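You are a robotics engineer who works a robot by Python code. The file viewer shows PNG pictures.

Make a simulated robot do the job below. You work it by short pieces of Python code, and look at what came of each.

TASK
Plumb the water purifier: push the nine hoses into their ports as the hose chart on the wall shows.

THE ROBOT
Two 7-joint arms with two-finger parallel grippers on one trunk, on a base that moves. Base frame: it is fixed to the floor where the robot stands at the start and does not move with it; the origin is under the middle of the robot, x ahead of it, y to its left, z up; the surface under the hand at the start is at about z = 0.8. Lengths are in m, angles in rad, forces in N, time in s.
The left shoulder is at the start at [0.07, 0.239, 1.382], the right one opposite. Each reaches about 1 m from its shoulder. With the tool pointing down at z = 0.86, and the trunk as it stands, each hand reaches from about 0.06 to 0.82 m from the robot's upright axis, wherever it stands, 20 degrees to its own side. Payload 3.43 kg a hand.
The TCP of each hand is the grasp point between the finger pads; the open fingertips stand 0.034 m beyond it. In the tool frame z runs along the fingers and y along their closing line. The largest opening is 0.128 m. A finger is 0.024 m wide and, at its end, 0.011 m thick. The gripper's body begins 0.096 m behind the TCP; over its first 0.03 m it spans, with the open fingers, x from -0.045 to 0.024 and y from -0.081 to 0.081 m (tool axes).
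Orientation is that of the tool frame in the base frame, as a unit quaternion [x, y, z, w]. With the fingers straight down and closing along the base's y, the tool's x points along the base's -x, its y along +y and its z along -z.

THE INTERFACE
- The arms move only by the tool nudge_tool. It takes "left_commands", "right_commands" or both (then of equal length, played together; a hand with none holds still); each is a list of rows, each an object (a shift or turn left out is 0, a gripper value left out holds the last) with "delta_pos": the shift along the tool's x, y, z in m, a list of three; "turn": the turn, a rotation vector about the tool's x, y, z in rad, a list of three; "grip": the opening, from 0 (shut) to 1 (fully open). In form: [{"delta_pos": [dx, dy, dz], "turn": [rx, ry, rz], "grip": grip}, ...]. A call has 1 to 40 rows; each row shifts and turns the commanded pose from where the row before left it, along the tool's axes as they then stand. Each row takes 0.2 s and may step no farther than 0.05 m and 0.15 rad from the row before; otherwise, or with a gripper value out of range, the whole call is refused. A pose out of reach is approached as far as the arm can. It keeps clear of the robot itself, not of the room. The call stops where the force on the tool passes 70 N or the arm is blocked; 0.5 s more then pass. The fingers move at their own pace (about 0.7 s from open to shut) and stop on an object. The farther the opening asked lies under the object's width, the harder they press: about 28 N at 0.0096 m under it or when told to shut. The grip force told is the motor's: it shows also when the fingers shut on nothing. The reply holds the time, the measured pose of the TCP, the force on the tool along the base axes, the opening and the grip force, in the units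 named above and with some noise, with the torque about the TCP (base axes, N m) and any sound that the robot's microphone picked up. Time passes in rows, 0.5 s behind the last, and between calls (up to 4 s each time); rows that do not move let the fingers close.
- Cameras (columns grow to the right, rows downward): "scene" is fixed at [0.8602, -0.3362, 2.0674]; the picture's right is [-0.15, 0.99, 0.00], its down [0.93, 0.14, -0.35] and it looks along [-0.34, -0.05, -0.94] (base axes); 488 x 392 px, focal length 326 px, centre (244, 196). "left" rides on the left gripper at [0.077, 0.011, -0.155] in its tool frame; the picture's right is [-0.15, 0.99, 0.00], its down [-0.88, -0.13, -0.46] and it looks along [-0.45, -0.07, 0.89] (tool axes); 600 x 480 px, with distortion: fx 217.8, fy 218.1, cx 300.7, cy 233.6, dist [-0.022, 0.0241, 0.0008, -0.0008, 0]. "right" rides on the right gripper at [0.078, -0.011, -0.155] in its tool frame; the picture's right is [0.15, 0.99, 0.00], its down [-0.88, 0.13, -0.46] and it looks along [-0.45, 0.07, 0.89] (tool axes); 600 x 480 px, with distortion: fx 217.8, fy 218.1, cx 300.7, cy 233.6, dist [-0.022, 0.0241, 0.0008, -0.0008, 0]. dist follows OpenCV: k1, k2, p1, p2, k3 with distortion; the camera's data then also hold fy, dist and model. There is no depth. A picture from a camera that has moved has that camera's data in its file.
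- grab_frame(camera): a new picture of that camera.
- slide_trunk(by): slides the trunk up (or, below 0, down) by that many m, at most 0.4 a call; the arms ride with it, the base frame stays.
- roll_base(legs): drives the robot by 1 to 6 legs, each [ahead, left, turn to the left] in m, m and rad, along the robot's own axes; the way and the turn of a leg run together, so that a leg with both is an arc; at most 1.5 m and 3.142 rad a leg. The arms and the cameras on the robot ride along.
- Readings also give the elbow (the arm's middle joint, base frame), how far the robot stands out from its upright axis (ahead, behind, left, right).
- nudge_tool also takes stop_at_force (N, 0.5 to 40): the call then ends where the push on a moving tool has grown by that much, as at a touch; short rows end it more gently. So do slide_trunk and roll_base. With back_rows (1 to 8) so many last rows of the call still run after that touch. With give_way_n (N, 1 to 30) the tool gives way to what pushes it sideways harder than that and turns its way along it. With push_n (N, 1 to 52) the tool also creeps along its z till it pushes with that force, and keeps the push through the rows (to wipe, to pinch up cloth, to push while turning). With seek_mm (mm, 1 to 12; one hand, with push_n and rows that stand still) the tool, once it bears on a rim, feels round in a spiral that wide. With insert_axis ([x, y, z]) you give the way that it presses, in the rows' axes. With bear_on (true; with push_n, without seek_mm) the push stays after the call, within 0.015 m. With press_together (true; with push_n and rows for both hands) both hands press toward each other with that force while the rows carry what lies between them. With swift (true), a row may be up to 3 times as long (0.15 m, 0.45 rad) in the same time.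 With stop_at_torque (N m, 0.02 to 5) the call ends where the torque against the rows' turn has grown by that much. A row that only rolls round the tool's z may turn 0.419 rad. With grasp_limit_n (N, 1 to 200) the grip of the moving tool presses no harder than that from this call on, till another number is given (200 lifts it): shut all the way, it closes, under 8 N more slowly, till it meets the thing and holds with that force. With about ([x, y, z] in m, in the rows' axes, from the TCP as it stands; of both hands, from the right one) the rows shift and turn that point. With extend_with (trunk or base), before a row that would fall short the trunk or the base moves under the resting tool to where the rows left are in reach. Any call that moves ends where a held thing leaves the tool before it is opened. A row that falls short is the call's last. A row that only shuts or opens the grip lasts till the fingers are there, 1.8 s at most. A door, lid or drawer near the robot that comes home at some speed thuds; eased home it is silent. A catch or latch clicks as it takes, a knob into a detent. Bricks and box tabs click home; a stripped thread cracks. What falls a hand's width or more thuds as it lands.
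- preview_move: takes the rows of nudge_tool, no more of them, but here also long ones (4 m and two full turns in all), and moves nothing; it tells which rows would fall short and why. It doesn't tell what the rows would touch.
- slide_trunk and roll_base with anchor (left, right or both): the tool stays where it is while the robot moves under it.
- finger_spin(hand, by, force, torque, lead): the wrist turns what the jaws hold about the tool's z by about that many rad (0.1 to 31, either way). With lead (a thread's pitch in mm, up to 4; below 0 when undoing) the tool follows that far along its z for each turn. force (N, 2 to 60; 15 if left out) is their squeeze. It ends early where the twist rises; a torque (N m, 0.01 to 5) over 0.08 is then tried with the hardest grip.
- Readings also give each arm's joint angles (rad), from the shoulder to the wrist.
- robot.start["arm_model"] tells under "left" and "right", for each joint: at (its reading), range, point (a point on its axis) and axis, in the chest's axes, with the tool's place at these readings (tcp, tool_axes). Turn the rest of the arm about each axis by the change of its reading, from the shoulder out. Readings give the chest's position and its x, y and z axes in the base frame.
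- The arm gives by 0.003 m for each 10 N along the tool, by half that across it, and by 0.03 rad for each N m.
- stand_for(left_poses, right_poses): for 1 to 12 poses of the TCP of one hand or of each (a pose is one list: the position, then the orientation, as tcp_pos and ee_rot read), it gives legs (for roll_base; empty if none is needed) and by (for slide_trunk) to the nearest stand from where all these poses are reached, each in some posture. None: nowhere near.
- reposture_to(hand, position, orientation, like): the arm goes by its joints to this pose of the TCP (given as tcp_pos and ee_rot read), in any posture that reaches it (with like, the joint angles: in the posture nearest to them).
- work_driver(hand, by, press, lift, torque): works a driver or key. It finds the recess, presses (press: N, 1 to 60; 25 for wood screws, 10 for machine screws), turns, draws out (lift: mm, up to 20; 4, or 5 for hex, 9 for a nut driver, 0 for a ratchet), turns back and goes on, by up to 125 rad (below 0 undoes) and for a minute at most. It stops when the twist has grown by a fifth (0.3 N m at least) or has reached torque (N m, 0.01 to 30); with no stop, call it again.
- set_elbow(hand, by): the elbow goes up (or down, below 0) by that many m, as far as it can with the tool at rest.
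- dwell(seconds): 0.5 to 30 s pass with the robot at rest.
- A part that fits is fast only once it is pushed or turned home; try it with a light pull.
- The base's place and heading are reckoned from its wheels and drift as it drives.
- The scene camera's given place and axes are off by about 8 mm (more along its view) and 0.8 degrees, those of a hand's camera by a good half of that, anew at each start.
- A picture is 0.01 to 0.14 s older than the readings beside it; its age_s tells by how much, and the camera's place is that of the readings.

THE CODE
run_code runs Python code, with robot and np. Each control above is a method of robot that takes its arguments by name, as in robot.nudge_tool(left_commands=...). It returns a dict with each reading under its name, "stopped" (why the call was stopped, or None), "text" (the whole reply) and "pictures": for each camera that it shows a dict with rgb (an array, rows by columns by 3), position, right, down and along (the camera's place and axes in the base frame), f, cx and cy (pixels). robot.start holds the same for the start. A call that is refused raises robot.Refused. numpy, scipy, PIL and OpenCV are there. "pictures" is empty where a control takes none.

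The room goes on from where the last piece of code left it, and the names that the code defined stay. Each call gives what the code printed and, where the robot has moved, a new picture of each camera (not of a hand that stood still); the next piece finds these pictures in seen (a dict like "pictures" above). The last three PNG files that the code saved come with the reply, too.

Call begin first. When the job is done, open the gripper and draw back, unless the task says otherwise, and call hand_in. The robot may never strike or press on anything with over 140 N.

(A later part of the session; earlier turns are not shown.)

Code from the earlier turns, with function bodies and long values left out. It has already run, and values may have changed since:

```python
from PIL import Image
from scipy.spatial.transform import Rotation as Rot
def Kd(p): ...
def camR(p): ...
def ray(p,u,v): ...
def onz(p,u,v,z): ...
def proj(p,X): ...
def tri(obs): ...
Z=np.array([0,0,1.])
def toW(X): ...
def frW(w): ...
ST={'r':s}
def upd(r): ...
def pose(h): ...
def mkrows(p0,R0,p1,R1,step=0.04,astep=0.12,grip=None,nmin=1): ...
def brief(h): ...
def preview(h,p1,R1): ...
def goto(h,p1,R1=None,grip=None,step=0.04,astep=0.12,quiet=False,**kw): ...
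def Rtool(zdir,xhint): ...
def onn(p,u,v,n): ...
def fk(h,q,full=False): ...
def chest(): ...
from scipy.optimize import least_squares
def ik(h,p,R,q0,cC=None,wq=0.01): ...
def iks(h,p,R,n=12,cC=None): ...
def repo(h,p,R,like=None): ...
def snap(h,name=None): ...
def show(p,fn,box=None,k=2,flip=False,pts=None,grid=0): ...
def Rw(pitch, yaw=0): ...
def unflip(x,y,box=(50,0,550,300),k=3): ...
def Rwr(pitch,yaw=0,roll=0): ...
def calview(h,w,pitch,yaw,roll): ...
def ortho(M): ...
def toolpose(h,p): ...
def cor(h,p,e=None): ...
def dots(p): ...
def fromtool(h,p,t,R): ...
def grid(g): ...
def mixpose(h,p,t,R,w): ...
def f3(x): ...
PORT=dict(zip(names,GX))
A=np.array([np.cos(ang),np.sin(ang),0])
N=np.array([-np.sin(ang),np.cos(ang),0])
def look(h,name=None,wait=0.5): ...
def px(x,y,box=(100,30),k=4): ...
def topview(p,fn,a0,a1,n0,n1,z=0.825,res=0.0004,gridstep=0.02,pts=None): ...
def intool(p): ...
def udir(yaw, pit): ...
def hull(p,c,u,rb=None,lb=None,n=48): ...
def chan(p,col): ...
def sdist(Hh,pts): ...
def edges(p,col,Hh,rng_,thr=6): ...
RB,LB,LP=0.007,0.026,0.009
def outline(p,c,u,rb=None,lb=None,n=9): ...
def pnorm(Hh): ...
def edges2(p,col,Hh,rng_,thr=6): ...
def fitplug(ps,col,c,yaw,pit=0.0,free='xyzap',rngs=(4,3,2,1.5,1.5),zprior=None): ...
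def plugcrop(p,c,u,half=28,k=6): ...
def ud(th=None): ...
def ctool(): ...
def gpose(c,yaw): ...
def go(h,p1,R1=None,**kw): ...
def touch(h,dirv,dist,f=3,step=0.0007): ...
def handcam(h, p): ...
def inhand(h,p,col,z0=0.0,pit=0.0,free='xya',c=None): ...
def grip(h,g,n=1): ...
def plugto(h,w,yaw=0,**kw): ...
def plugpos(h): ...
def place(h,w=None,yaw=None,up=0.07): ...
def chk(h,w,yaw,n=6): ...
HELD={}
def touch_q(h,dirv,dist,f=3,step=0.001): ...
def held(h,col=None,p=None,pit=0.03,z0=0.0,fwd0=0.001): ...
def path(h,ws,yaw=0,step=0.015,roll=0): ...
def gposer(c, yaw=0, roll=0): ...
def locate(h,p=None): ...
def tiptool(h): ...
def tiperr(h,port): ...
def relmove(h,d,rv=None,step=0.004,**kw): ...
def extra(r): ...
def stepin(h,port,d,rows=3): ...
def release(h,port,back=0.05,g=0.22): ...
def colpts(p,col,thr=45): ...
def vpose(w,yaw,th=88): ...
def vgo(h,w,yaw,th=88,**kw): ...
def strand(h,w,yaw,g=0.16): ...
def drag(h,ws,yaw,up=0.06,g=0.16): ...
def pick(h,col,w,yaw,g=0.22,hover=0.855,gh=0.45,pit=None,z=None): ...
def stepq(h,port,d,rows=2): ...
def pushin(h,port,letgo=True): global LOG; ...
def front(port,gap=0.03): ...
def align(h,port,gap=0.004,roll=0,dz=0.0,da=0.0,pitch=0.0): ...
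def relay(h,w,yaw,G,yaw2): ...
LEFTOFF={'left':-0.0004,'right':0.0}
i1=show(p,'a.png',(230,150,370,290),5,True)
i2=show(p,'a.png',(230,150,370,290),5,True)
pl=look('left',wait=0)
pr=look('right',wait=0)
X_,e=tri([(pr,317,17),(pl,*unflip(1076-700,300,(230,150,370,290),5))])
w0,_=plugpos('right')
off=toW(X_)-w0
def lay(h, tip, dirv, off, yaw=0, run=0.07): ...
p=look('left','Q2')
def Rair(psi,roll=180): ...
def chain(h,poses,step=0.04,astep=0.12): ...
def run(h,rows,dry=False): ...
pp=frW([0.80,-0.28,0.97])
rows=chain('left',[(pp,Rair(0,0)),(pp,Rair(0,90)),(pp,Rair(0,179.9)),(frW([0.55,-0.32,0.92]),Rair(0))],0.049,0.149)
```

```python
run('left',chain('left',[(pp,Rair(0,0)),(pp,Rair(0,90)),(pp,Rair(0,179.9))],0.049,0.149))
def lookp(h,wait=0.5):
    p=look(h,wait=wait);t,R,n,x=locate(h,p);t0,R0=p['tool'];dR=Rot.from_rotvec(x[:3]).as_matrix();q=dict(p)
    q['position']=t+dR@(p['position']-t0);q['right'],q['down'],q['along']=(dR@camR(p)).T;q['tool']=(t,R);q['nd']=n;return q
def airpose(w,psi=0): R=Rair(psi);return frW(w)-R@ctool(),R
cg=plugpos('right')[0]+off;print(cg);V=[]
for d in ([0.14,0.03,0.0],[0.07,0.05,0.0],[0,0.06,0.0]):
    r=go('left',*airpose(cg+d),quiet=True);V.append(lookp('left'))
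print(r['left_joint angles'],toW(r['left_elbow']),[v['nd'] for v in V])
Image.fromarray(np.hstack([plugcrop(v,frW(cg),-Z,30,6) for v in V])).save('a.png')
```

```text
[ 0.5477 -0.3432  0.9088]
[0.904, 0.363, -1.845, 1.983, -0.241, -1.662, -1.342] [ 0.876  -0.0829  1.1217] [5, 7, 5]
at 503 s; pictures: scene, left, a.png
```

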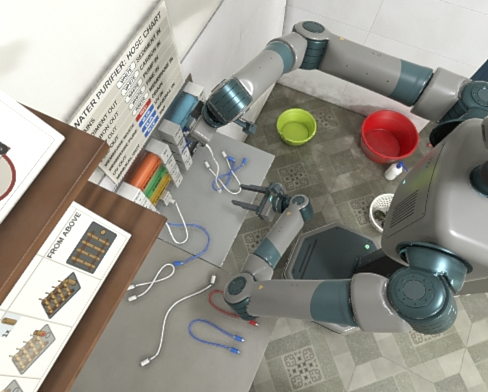

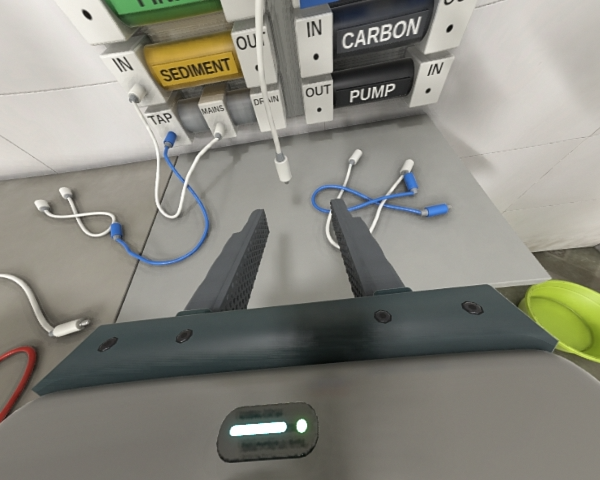

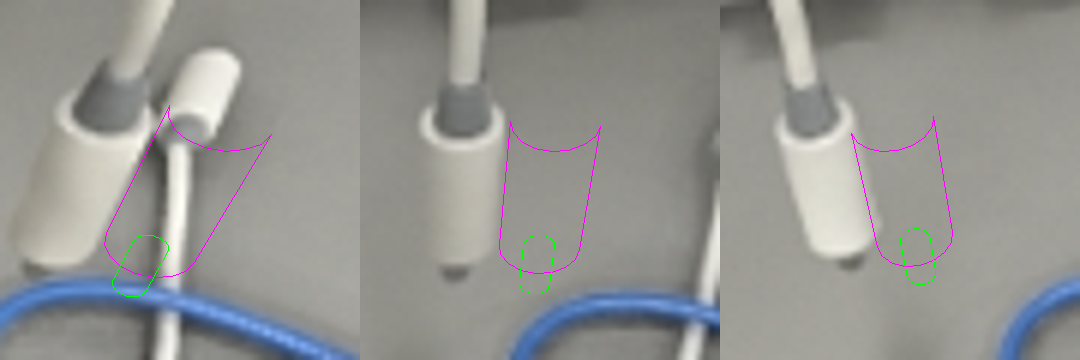

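```python
def cropuv(v,c,x,y,half=30,k=6):
    m=proj(v,frW(c))[0];return int(m[0])-half+x/k-.5,int(m[1])-half+y/k-.5
def fitair(V,col,c):
    x=np.r_[c,0,0,0.0];U=lambda x:(-Z+A*x[3]+N*x[4])/np.linalg.norm(-Z+A*x[3]+N*x[4])
    for rg in (3,2,1.5,1.2):
        E=[edges(p,col,hull(p,x[:3],U(x)),rg,thr=5) for p in V]
        E=[e[np.linalg.norm(e-proj(p,x[:3]-U(x)*0.019)[0],axis=1)>5.5] for p,e in zip(V,E)]
        o=least_squares(lambda y:np.concatenate([sdist(hull(p,y[:3],U(y)),e)-y[5] for p,e in zip(V,E)]+[[y[5],y[3]*8,y[4]*8]]),x,loss='soft_l1',f_scale=0.3,x_scale=np.array([.001,.001,.001,.05,.05,.3]),max_nfev=20);x=o.x
    print('air',toW(x[:3]),'tilt a,n',np.degrees(x[3:5]).round(1),round(x[5],2),round(float(np.median(np.abs(o.fun))),2),len(o.fun));return x[:3],U(x)
def aircrop(p,c,u,half=26,k=6):
    from PIL import ImageDraw
    m=proj(p,c)[0];box=[int(m[0])-half,int(m[1])-half,int(m[0])+half,int(m[1])+half]
    im=Image.fromarray(p['rgb']).crop(box).resize((2*half*k,)*2,Image.BICUBIC);d=ImageDraw.Draw(im);T=lambda uv:[tuple(z) for z in (uv+.5-box[:2])*k]
    Hh=hull(p,c,u);d.line(T(np.vstack([Hh,Hh[:1]])),fill=(255,0,255));Hh=hull(p,c+u*(LB+LP)/2,u,0.0027,LP);d.line(T(np.vstack([Hh,Hh[:1]])),fill=(0,255,0))
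    return np.array(im)
X_,e=tri([(v,*cropuv(v,cg,*xy)) for v,xy in zip(V,[(78,178),(102,186),(107,182)])]);print(toW(X_),e)
ca,ua=fitair(V,'w',X_)
Image.fromarray(np.hstack([aircrop(v,ca,ua) for v in V])).save('a.png')
```

```text
[ 0.5614 -0.3484  0.9077] [0.0005, 0.0005, 0.0003]
air [ 0.5614 -0.3491  0.9077] tilt a,n [-0.5  0.3] -0.29 0.15 132
at 503 s; pictures: a.png
```

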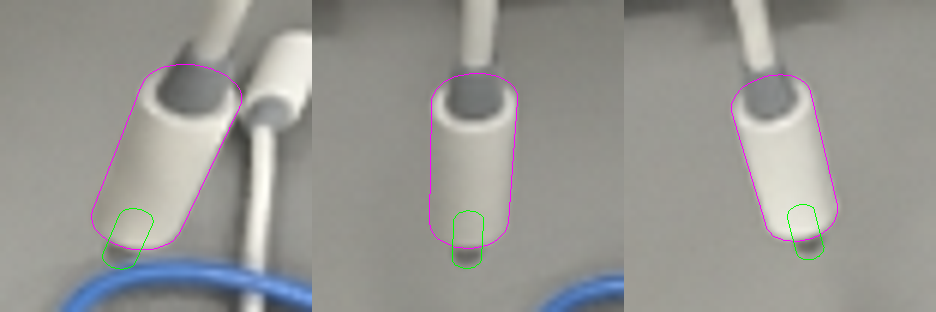

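```python
def intoolplug(h,c,t,R):
    u,dn=ud();d=R.T@(c-t)-ctool();return dict(fwd=float(d@u),up=float(-d@dn),left=float(d[1]))
def airgrasp(h,col,ca,V,psi=0):
    w=toW(ca);f=toW(udir(np.radians(psi),0));tg=w+f*0.002+[0,0,0.0007]
    go(h,*airpose(tg-f*0.035,psi),grip=0.25,quiet=True,step=0.015);go(h,*airpose(tg,psi),quiet=True,step=0.008)
    for it in range(3):
        p=lookp(h);m=intoolplug(h,ca,*p['tool']);print({k:round(v*1e3,1) for k,v in m.items()},p['nd'])
        if abs(m['left'])<0.0015 and -0.0003<m['fwd']<0.002 and 0.0005<m['up']<0.0035 or it==2: break
        t,R=p['tool'];relmove(h,0.7*toW(airpose(tg,psi)[0]-t))
    c2,u2=fitair(V+[p],col,ca);m=intoolplug(h,c2,*p['tool']);i1=aircrop(p,c2,u2)
    upd(robot.nudge_tool(**{h+'_commands':[{'grip':0.0}]*3}));brief(h);p2=lookp(h);i2=aircrop(p2,c2,u2)
    m.update(col=col,left=LEFTOFF[h],img=p2);print({k:round(m[k]*1e3,1) for k in('fwd','up')})
    Image.fromarray(np.hstack([i1,i2])).save('pick.png')
    if 0.011<ST['r'][h+'_width']<0.015: HELD[h]=m;return True
LEFTOFF['right']=0.0002
print(airgrasp('left','w',ca,V))
```

```text
{'fwd': -0.5, 'up': 0.5, 'left': 0.1} 5
{'fwd': 0.2, 'up': 1.2, 'left': 0.3} 5
air [ 0.5614 -0.349   0.9078] tilt a,n [-0.7  0.3] -0.26 0.19 165
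left W [ 0.5631 -0.3217  0.9261] z [-0.0007 -0.8643 -0.5029] x [-0.0057 -0.5029  0.8643] F [ 0.1 -0.2  0.2] w 0.0125 gf 27.2 t 509.7 stop None
{'fwd': 0.1, 'up': 1.4}
True
at 510 s; pictures: scene, left, pick.png
```

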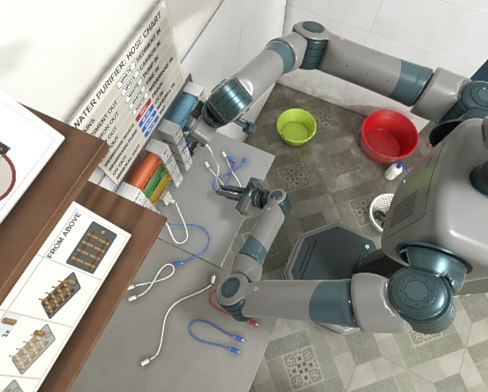

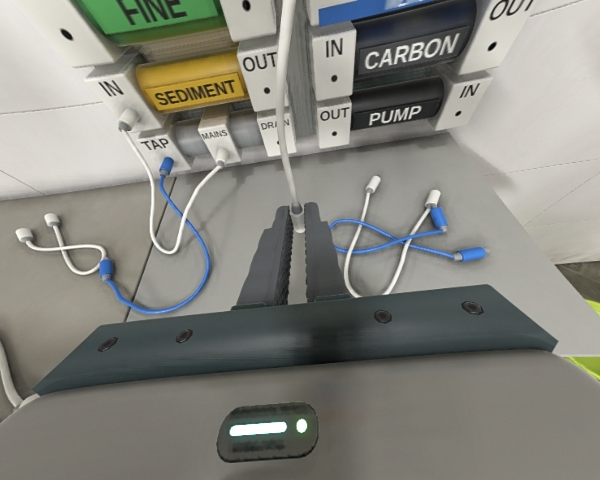

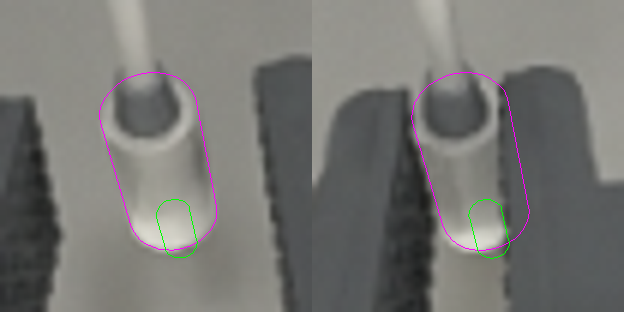

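```python
def atplug(w,R): return frW(w)-R@ctool(),R
def Rspin(pitch,roll,psi=0): return Rw(pitch,psi)@Rot.from_rotvec([0,0,np.radians(roll)]).as_matrix()
path('right',[[0.43,-0.41,1.17],[0.34,-0.41,1.03]],step=0.02)
wl=[0.58,-0.35,1.0]
rows=chain('left',[atplug([0.575,-0.35,0.98],Rspin(40,179.9)),atplug(wl,Rspin(78,179.9)),atplug(wl,Rspin(78,90)),atplug(wl,Rspin(78,0)),atplug([0.58,-0.38,1.0],Rw(60,0))],0.03,0.13)
print(len(rows),run('left',rows,True))
run('left',rows);brief('left');print(ST['r']['left_joint angles'])
```

```text
right W [ 0.3407 -0.395   1.0592] z [-0.0014 -0.4978 -0.8673] x [ 0.0002  0.8673 -0.4978] F [-0.3 -0.4  0.3] w 0.0126 gf 27.9 t 514.7 stop None
38 every row is in reach
left W [ 0.5805 -0.3619  1.0298] z [-0.0041 -0.5007 -0.8656] x [ 0.0011  0.8656 -0.5007] F [-1.1 -0.9 -0.5] w 0.0125 gf 28.2 t 522.8 stop None
[0.97, 0.382, -1.162, 1.838, 0.559, -1.651, 1.171]
at 523 s; pictures: scene, right, left
```

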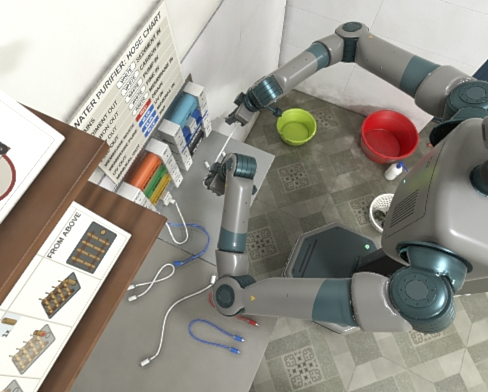

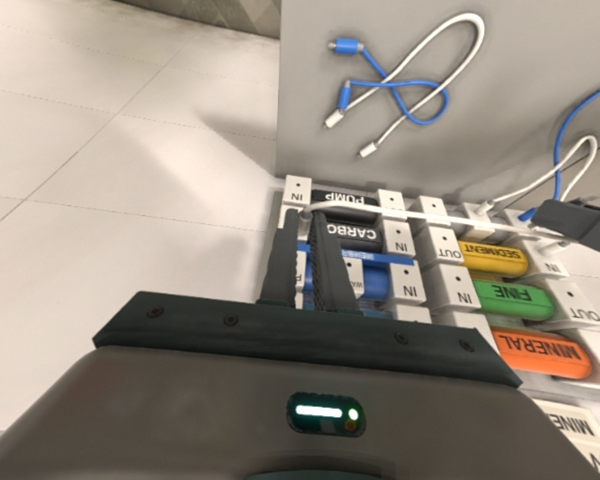

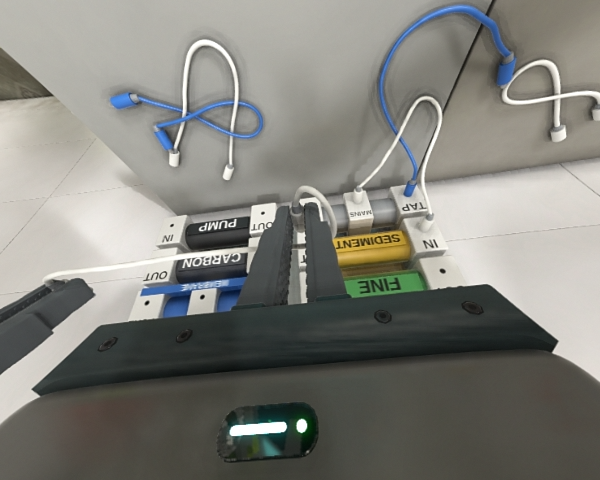

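```python
path('right',[[0.355,-0.39,1.0]],step=0.02)
run('left',chain('left',[atplug(wl,Rspin(78,0)),atplug(wl,Rspin(78,90)),atplug(wl,Rspin(78,179.9))],0.03,0.13))
p=look('left');i1=show(p,'a.png',(150,100,450,300),2)
path('right',[[0.36,-0.39,0.88]],step=0.02)
wl=[0.565,-0.36,1.06]
run('left',chain('left',[atplug(wl,Rspin(80,179.9)),atplug(wl,Rspin(85,90)),atplug(wl,Rspin(90,30))],0.03,0.13))
p=look('left');i2=show(p,'a.png',(150,100,450,300),2)
run('left',chain('left',[atplug(wl,Rspin(88,0)),atplug([0.565,-0.38,1.03],Rw(60,0))],0.03,0.13));brief('left')
Image.fromarray(np.hstack([np.array(i1),np.array(i2)])).save('a.png')
```

```text
right W [ 0.3541 -0.3727  1.03  ] z [-0.0014 -0.4978 -0.8673] x [ 0.0002  0.8673 -0.4978] F [ 1.1  0.5 -0.4] w 0.0126 gf 27.8 t 527.7 stop None
right W [ 0.3596 -0.3726  0.9084] z [ 0.0013 -0.5064 -0.8623] x [ 0.0013  0.8623 -0.5064] F [-0.7  0.8 -0.9] w 0.0126 gf 28.6 t 536.3 stop None
left W [ 0.5648 -0.3619  1.0611] z [-0.0042 -0.4999 -0.8661] x [-0.0047  0.8661 -0.4999] F [-0.1  0.9  0.2] w 0.0125 gf 28.0 t 545.2 stop None
at 545 s; pictures: scene, right, left, a.png
```

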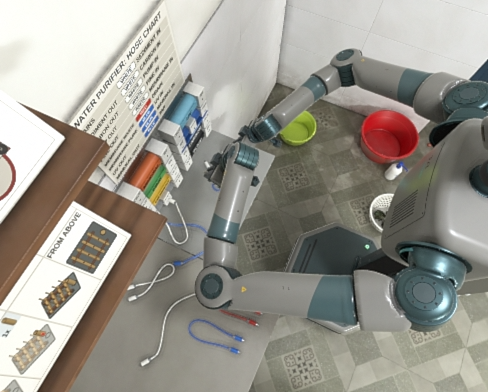

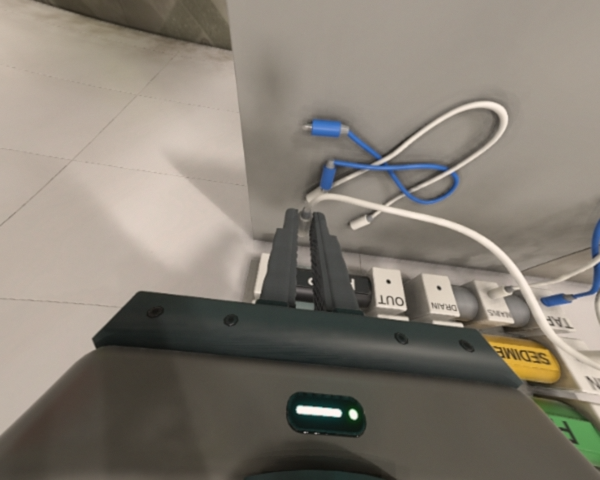

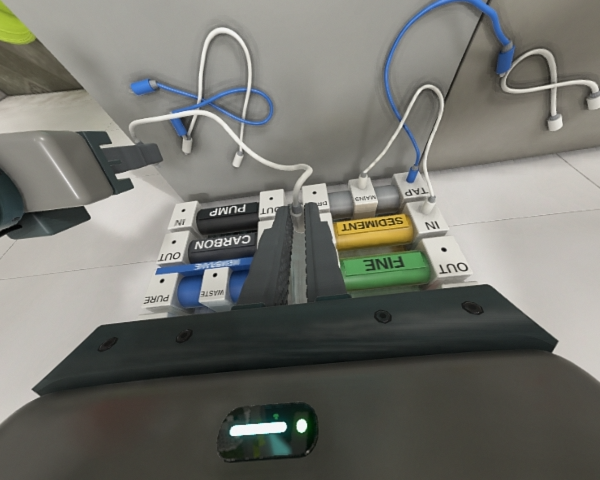

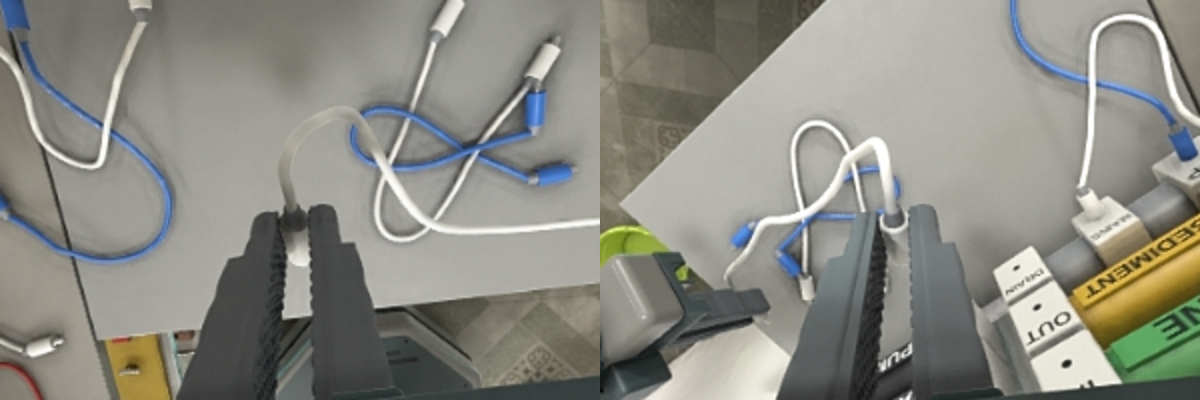

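```python
def heldcmp(h):
    H_=HELD[h];p=look(h,wait=0);c=-N*H_['fwd']+Z*H_.get('up',0.0005)+A*H_['left']
    return np.hstack([plugcrop(handcam(h,q),c,-N,22,6) for q in (H_['img'],p)])
HELD['right']['left']=LEFTOFF['right']
path('left',[[0.56,-0.41,0.96]],step=0.02)
path('right',[front('PUMP_IN')],step=0.02)
Image.fromarray(np.hstack([heldcmp('left'),heldcmp('right')])).save('a.png')
align('right','PUMP_IN');print(pushin('right','PUMP_IN'))
```

```text
left W [ 0.5605 -0.3945  0.9893] z [-0.0003 -0.5028 -0.8644] x [-0.0008  0.8644 -0.5028] F [-0.8 -0.1 -0.6] w 0.0125 gf 27.8 t 546.5 stop None
right W [ 0.3334 -0.4461  0.9064] z [ 0.0002 -0.5014 -0.8652] x [ 0.0022  0.8652 -0.5014] F [-0.1  0.3 -0.1] w 0.0126 gf 27.5 t 547.9 stop None
  align [([0.1, 28.8, -0.2], 3), ([0.3, 3.6, -0.2], 3)]
  first touch [ 0.7 -4.3 -0.3] [ 0.6 -0.1  0.1] []
  push [(np.float64(-4.3), [1.0, 3.0, 2.0]), (np.float64(-4.5), [1.0, 5.0, 2.0]), (np.float64(-5.0), [0.0, 8.0, 2.0]), (np.float64(-5.5), [1.0, 10.0, 3.0]), (np.float64(-6.3), [-0.0, 11.0, 3.0]), (np.float64(-9.1), [0.0, 8.0, 3.0], ['heard: snap']), (np.float64(-10.0), [-1.0, 8.0, 2.0]), (np.float64(-10.0), [-0.0, 13.0, 4.0]), (np.float64(-10.1), [-2.0, 14.0, 2.0])]
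  pull [(np.float64(-10.3), [2.0, 1.0, -2.0]), (np.float64(-10.4), [2.0, -3.0, -3.0])] True
  again [(np.float64(-10.3), [2.0, 1.0, -2.0]), (np.float64(-10.6), [2.0, 5.0, -1.0])]
True
at 568 s; pictures: scene, right, left, a.png
```

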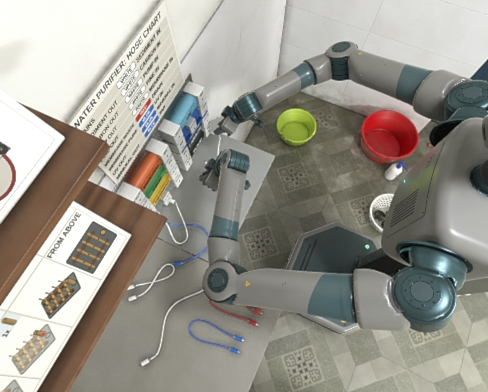

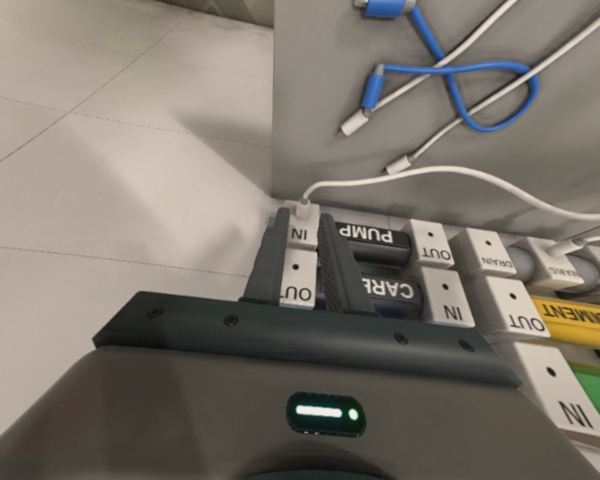

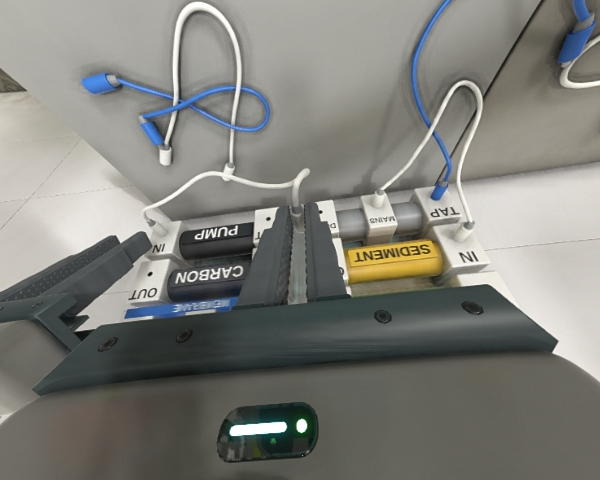

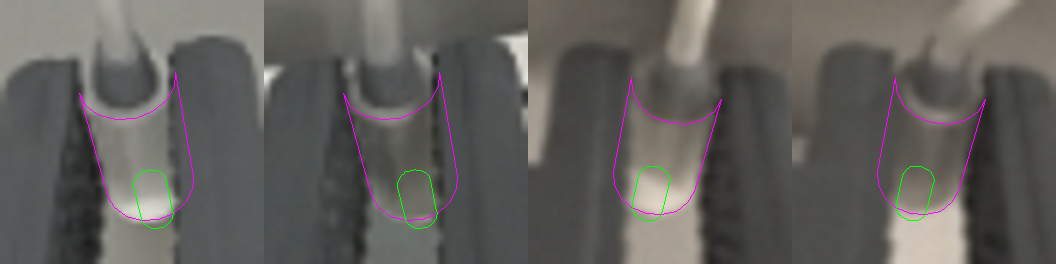

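```python
path('right',[[0.32,-0.41,1.0],[0.08,-0.36,1.03]],step=0.03)
w=toW(PORT['CARB_OUT'])
for roll in (0,20,30):
    t=preview('left',*gposer(frW(w+[0,0.005,0]),0,roll));print(roll,t)
    if 'every row' in t: break
if 'every row' in t:
    roll+=10
    path('left',[[0.45,-0.40,0.97,0,roll],front('CARB_OUT')+[0,roll]],step=0.02)
    print(ST['r']['left_joint angles'])
    align('left','CARB_OUT',roll=roll);print(pushin('left','CARB_OUT'))
```

```text
right W [ 0.0791 -0.3423  1.061 ] z [ 0.004  -0.497  -0.8677] x [ 0.0016  0.8677 -0.497 ] F [-0.1 -0.  -0.6] w 0.0277 gf 0.0 t 571.1 stop None
0 every row is in reach
left W [ 0.3394 -0.4455  0.9776] z [-0.1522 -0.5038 -0.8503] x [-0.0892  0.8638 -0.4958] F [-0.1 -0.1  0.5] w 0.0125 gf 28.4 t 574.3 stop None
[1.11, -0.127, -1.367, 1.042, 0.614, -1.187, 1.255]
  align [([-0.3, 30.6, 2.2], 4), ([-0.1, 3.5, -0.5], 3)]
  first touch [-0.3 -2.8 -0.4] [-0.1 -1.1  0.4] []
  push [(np.float64(-3.3), [1.0, 2.0, -1.0]), (np.float64(-3.1), [3.0, 6.0, 0.0]), (np.float64(-3.8), [3.0, 8.0, -1.0]), (np.float64(-4.2), [4.0, 10.0, 1.0]), (np.float64(-5.4), [3.0, 12.0, 1.0]), (np.float64(-8.1), [3.0, 9.0, 1.0], ['heard: snap']), (np.float64(-9.2), [2.0, 9.0, -1.0]), (np.float64(-8.9), [3.0, 12.0, 0.0]), (np.float64(-9.7), [4.0, 17.0, 1.0])]
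  pull [(np.float64(-9.4), [-1.0, -1.0, -0.0]), (np.float64(-9.2), [-4.0, -5.0, -2.0])] True
  again [(np.float64(-9.1), [-2.0, -3.0, -1.0]), (np.float64(-9.4), [-0.0, 4.0, -0.0]), (np.float64(-9.0), [-0.0, 8.0, -1.0])]
True
at 596 s; pictures: scene, right, left
```

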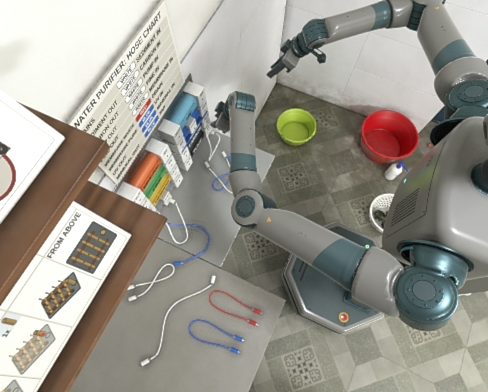

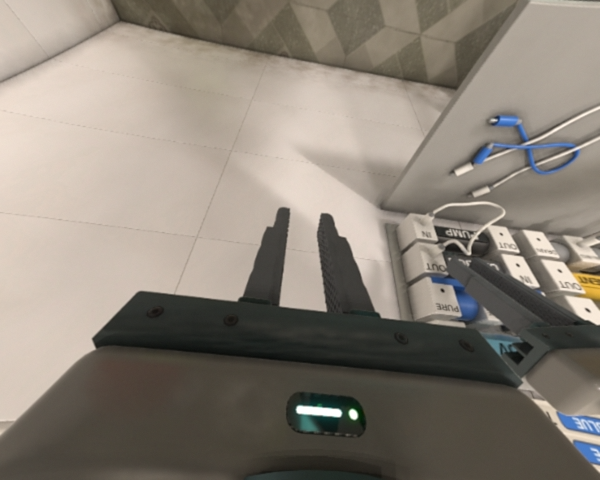

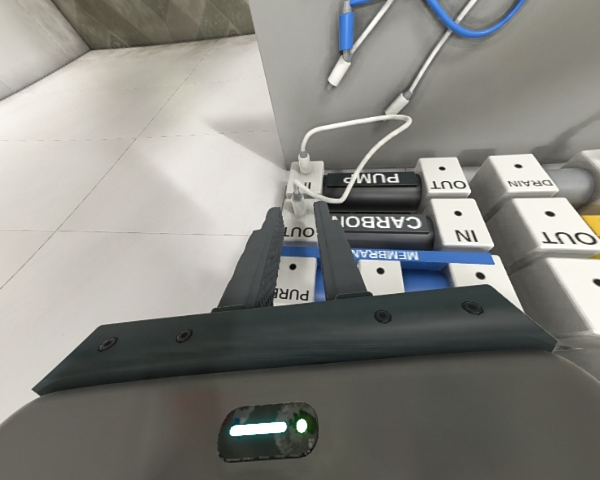

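```python
path('left',[[0.40,-0.41,1.02,0,0],[0.46,-0.38,0.98,-10,0]],step=0.03);grip('left',1.0)
p=look('left','Q3');topview(p,'a.png',0.29,0.62,-0.54,-0.23,z=0.806,res=0.0004)
```

```text
left W [ 0.4644 -0.3641  1.0086] z [-0.0877 -0.4939 -0.8651] x [ 0.1523  0.8516 -0.5016] F [ 0.4 -0.4 -0.3] w 0.0282 gf 0.1 t 597.7 stop None
left W [ 0.4646 -0.3641  1.0109] z [-0.0867 -0.4903 -0.8672] x [ 0.1528  0.8537 -0.4979] F [-0.1 -0.8  0.3] w 0.1278 gf 0.1 t 598.7 stop None
at 599 s; pictures: scene, left, a.png
```

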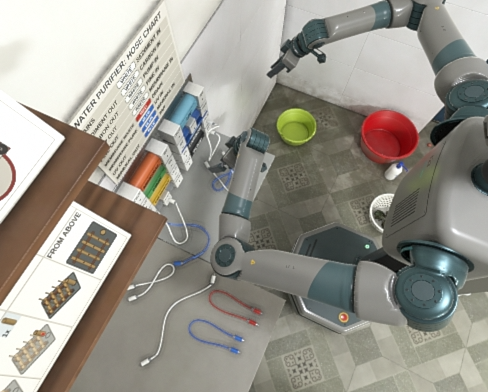

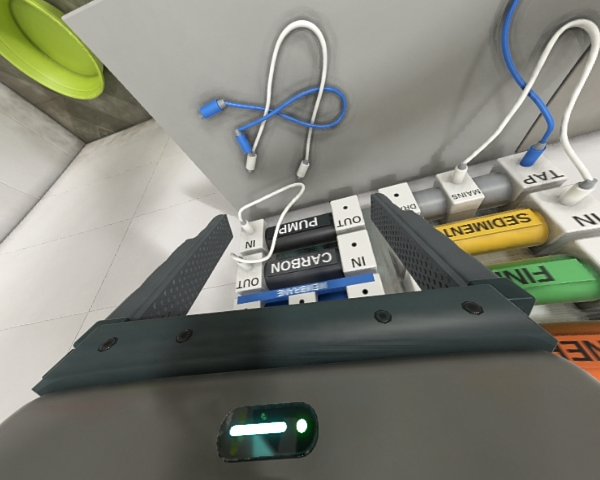

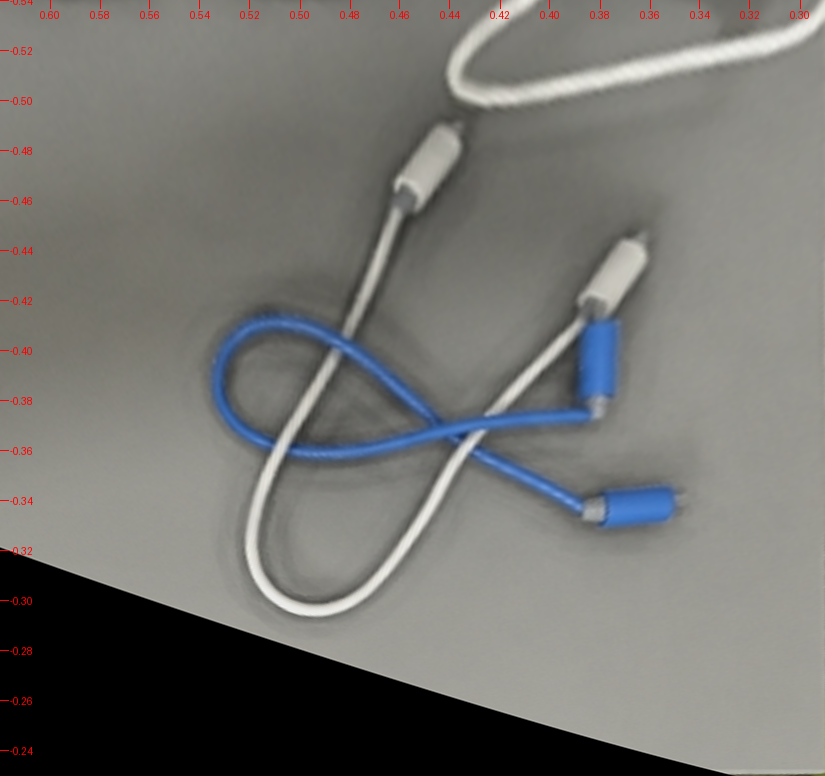

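```python
go('right',frW([0.16,-0.35,1.0]),Rw(50,70),grip=1.0,quiet=True)
plugto('left',[0.40,-0.35,0.92],-60,grip=0.45,quiet=True)
if pick('left','b',np.array([0.364,-0.338]),-86):
    HELD['left']['left']=LEFTOFF['left']
    path('left',[[0.39,-0.35,0.90,-70],[0.44,-0.39,1.0,-30],[0.47,-0.42,1.08,0]],step=0.01)
    p=look('right');i1=show(p,'a.png',(230,130,380,280),5,True)
```

```text
seen [ 0.3687 -0.3377  0.8065] -84.5 0.23 51
seen [ 0.3692 -0.3379  0.8065] -84.7 0.31 49
touch z 0.8064 left 0.4 fwd -0.3 yaw -0.3 0.33 42 True
left W [ 0.3857 -0.3364  0.8509] z [-0.4912 -0.0493 -0.8696] x [ 0.8653  0.0873 -0.4937] F [ 0.1  0.6 -0.7] w 0.0127 gf 28.7 t 613.1 stop None
held left -0.5 fwd 0.6 0.21 30
left W [ 0.472  -0.4023  1.1082] z [-0.0037 -0.503  -0.8643] x [ 0.0012  0.8643 -0.5031] F [-0.9 -0.2 -0.5] w 0.0127 gf 28.1 t 620.0 stop None
at 621 s; pictures: scene, right, left, pick.png, a.png
```

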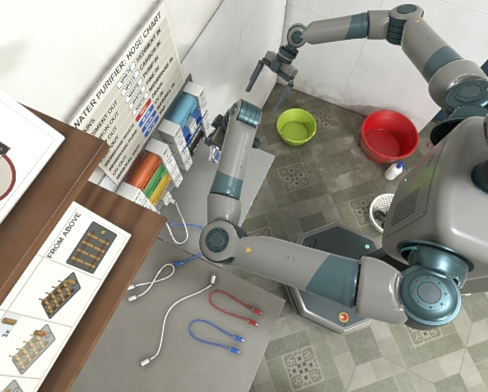

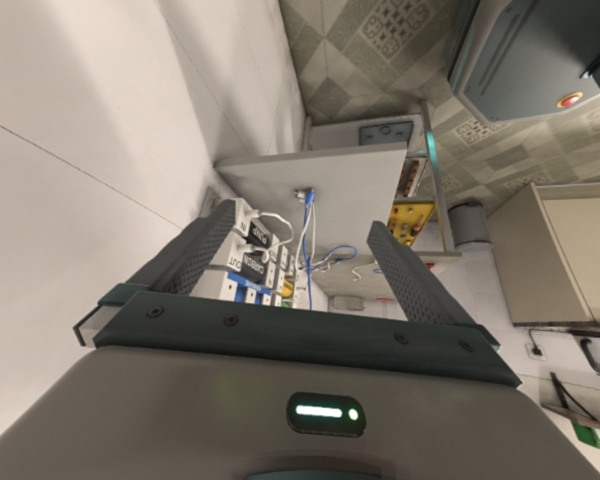

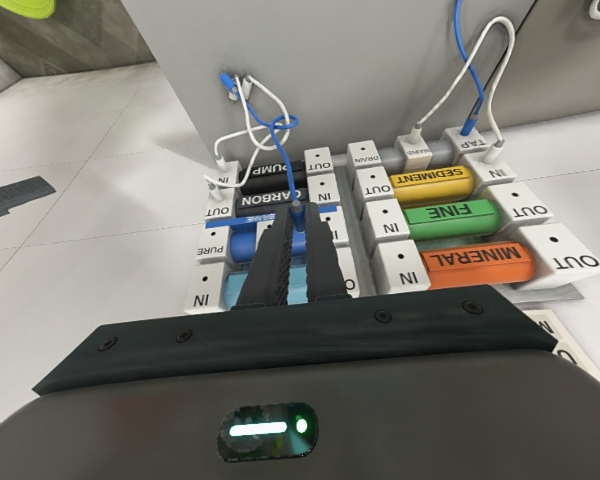

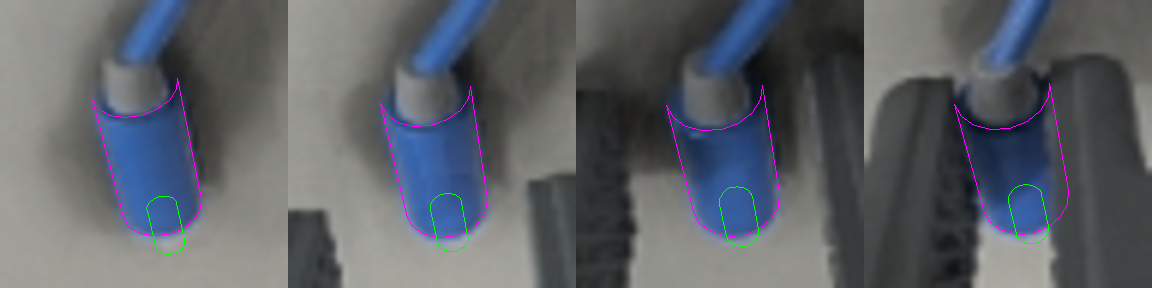

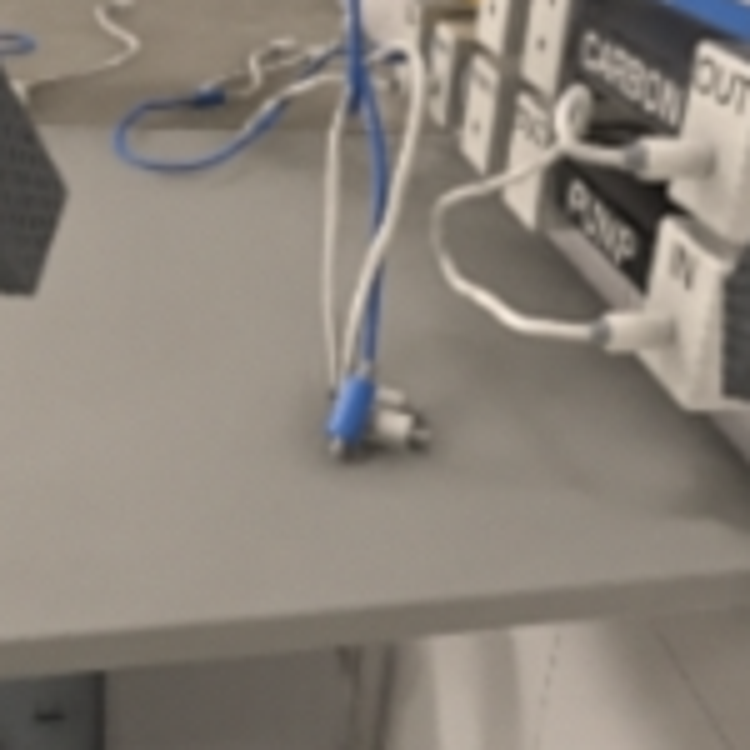

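```python
p=look('left');i1=show(p,'a.png',(200,55,320,175),7,True)
go('right',frW([0.22,-0.27,0.98]),Rw(45,55),quiet=True)
r=go('right',frW([0.39,-0.30,0.94]),Rw(42,35));print(toW(r['right_elbow']))
p=look('right');show(p,'b.png',(200,120,400,310),5,True)
```

```text
right W [ 0.3909 -0.3001  0.9419] z [ 0.4309 -0.606  -0.6687] x [-0.3821  0.5488 -0.7436] F [0.1 0.7 0.5] w 0.1282 gf 0.1 t 624.3 stop None
[0.0071 0.0294 1.1115]
at 625 s; pictures: scene, right, a.png, b.png
```

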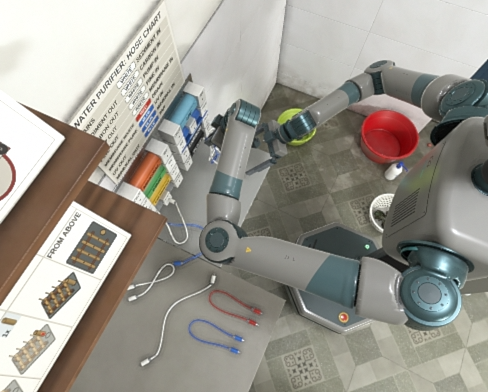

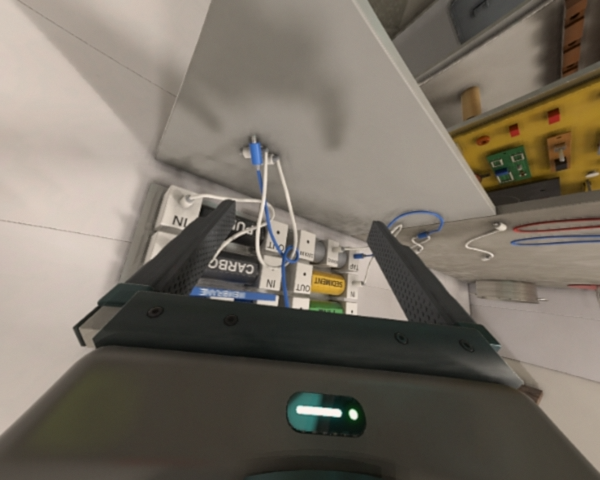

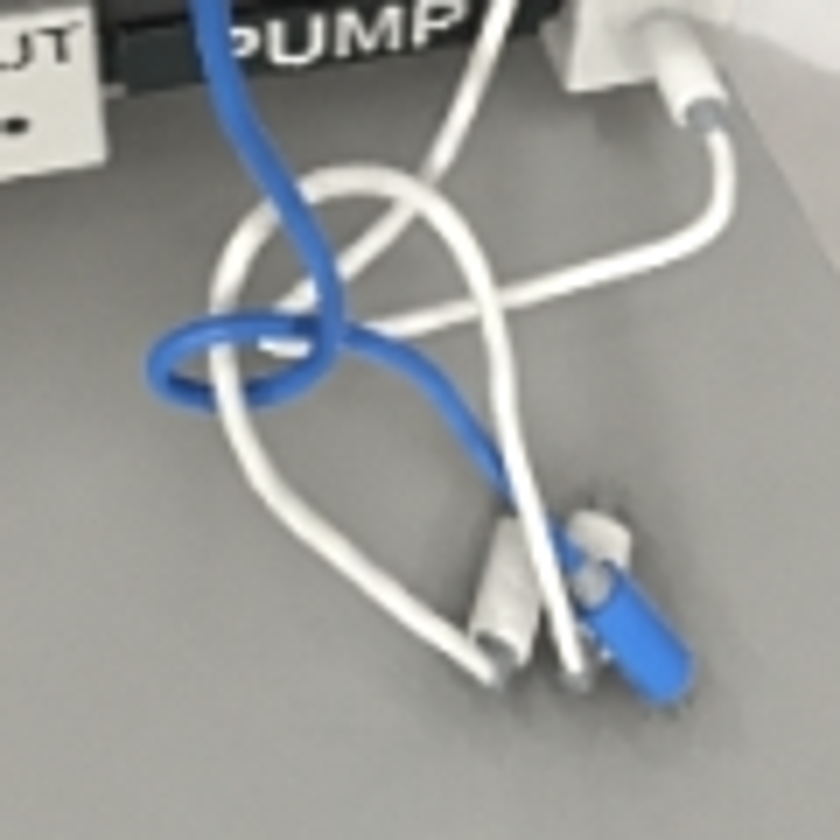

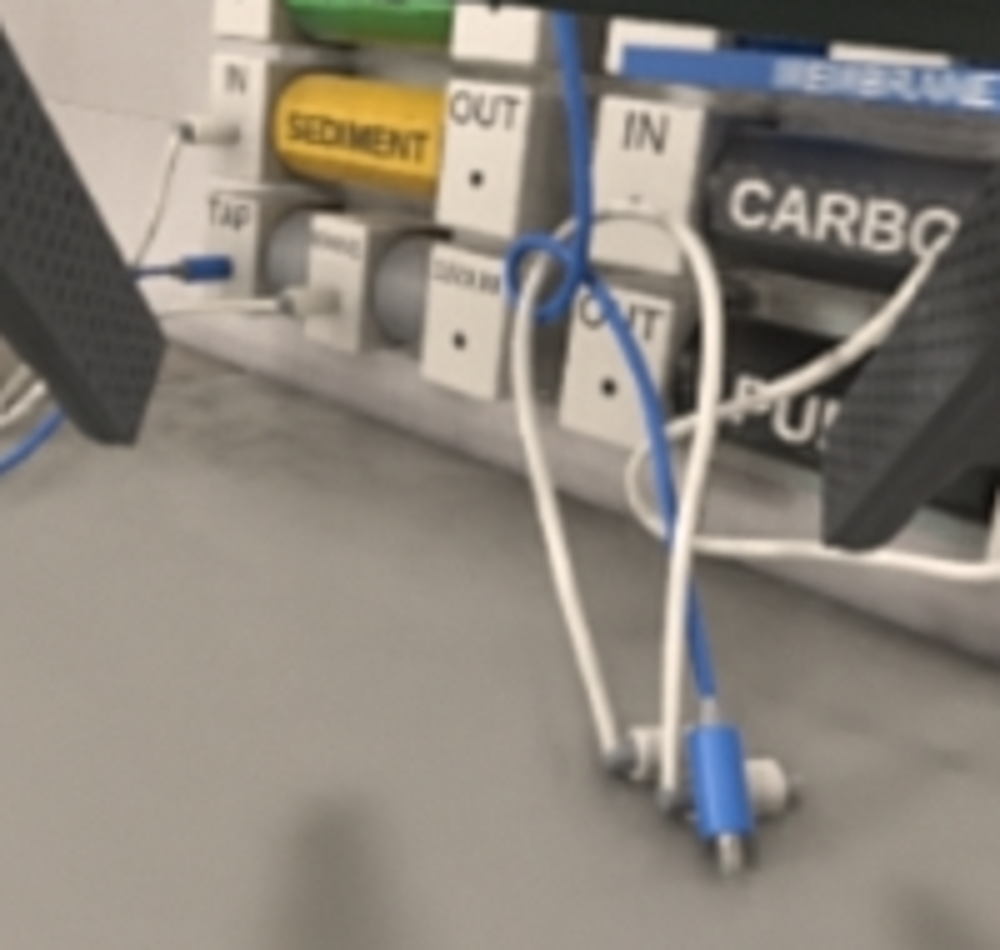

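```python
go('right',frW([0.25,-0.28,1.0]),Rw(50,45),quiet=True)
path('left',[[0.55,-0.41,1.0,10],[0.62,-0.39,0.92,25],[0.63,-0.385,0.86,35],[0.59,-0.385,0.85,35]],step=0.01)
r=go('right',frW([0.37,-0.37,0.96]),Rw(75,60))
p=look('right','Q4');topview(p,'a.png',0.32,0.68,-0.52,-0.23,z=0.806,res=0.0004)
```

```text
left W [ 0.5796 -0.372   0.8789] z [ 0.2849 -0.4097 -0.8666] x [-0.4961  0.7105 -0.499 ] F [ 0.1  0.8 -0.2] w 0.0127 gf 28.4 t 633.5 stop None
right W [ 0.3717 -0.3707  0.9608] z [ 0.2236 -0.1246 -0.9667] x [-0.8365  0.4846 -0.2559] F [ 0.7  1.1 -0.1] w 0.1282 gf 0.0 t 635.2 stop None
at 636 s; pictures: scene, right, left, a.png
```

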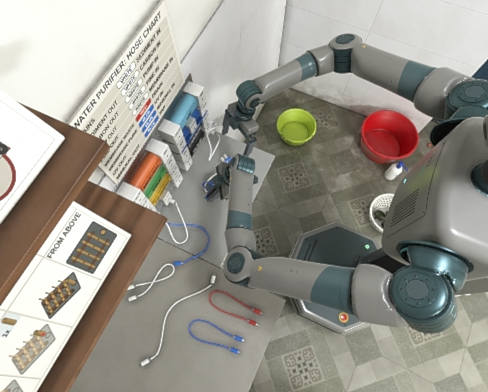

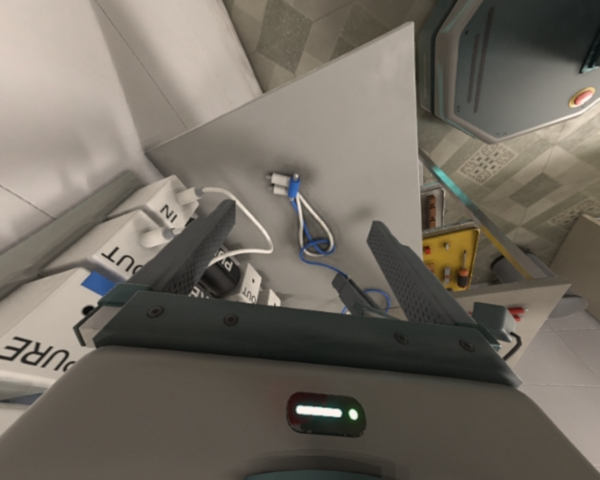

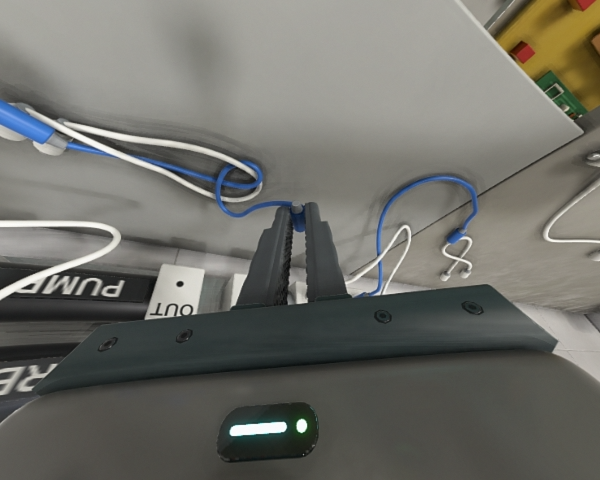

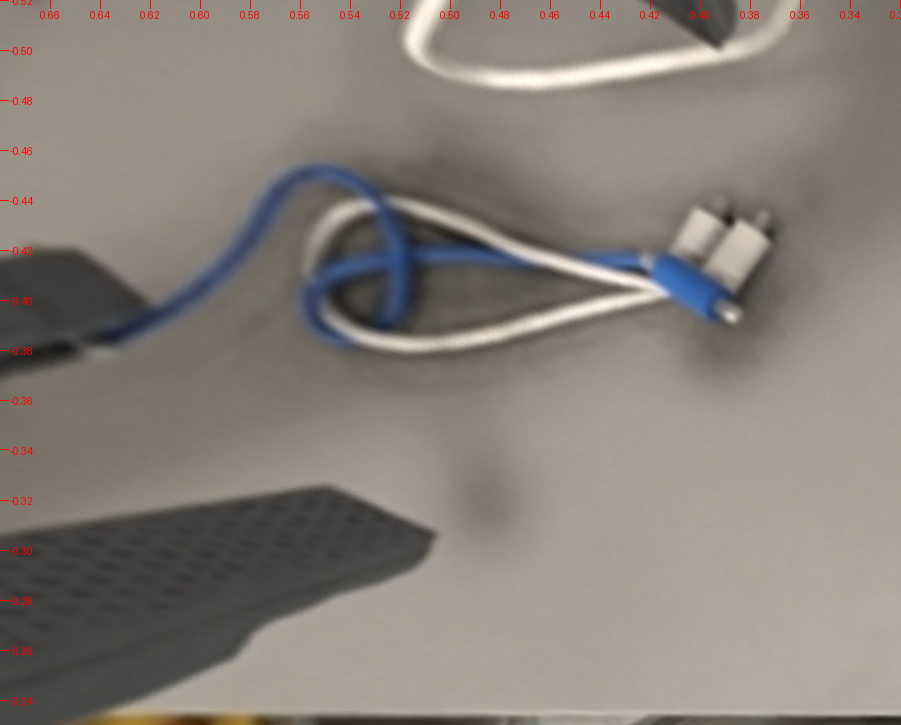

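```python
go('right',frW([0.15,-0.33,1.03]),Rw(60,45),quiet=True)
path('left',[[0.55,-0.39,0.91,0],[0.49,-0.375,0.90,-50],[0.44,-0.335,0.85,-100],[0.43,-0.32,0.825,-110]],step=0.01)
r=go('right',frW([0.26,-0.37,0.97]),Rw(60,80))
p=look('right','Q5');topview(p,'a.png',0.32,0.68,-0.52,-0.23,z=0.806,res=0.0004)
```

```text
left W [ 0.4459 -0.3271  0.8534] z [-0.4666  0.1645 -0.869 ] x [ 0.8175 -0.2948 -0.4948] F [-0.9  0.3  0.3] w 0.0127 gf 27.4 t 645.1 stop None
right W [ 0.2616 -0.3693  0.9693] z [ 0.4951 -0.0863 -0.8645] x [-0.8512  0.1512 -0.5026] F [ 0.5  0.1 -0.6] w 0.1282 gf 0.1 t 647.8 stop None
at 648 s; pictures: scene, right, left, a.png
```

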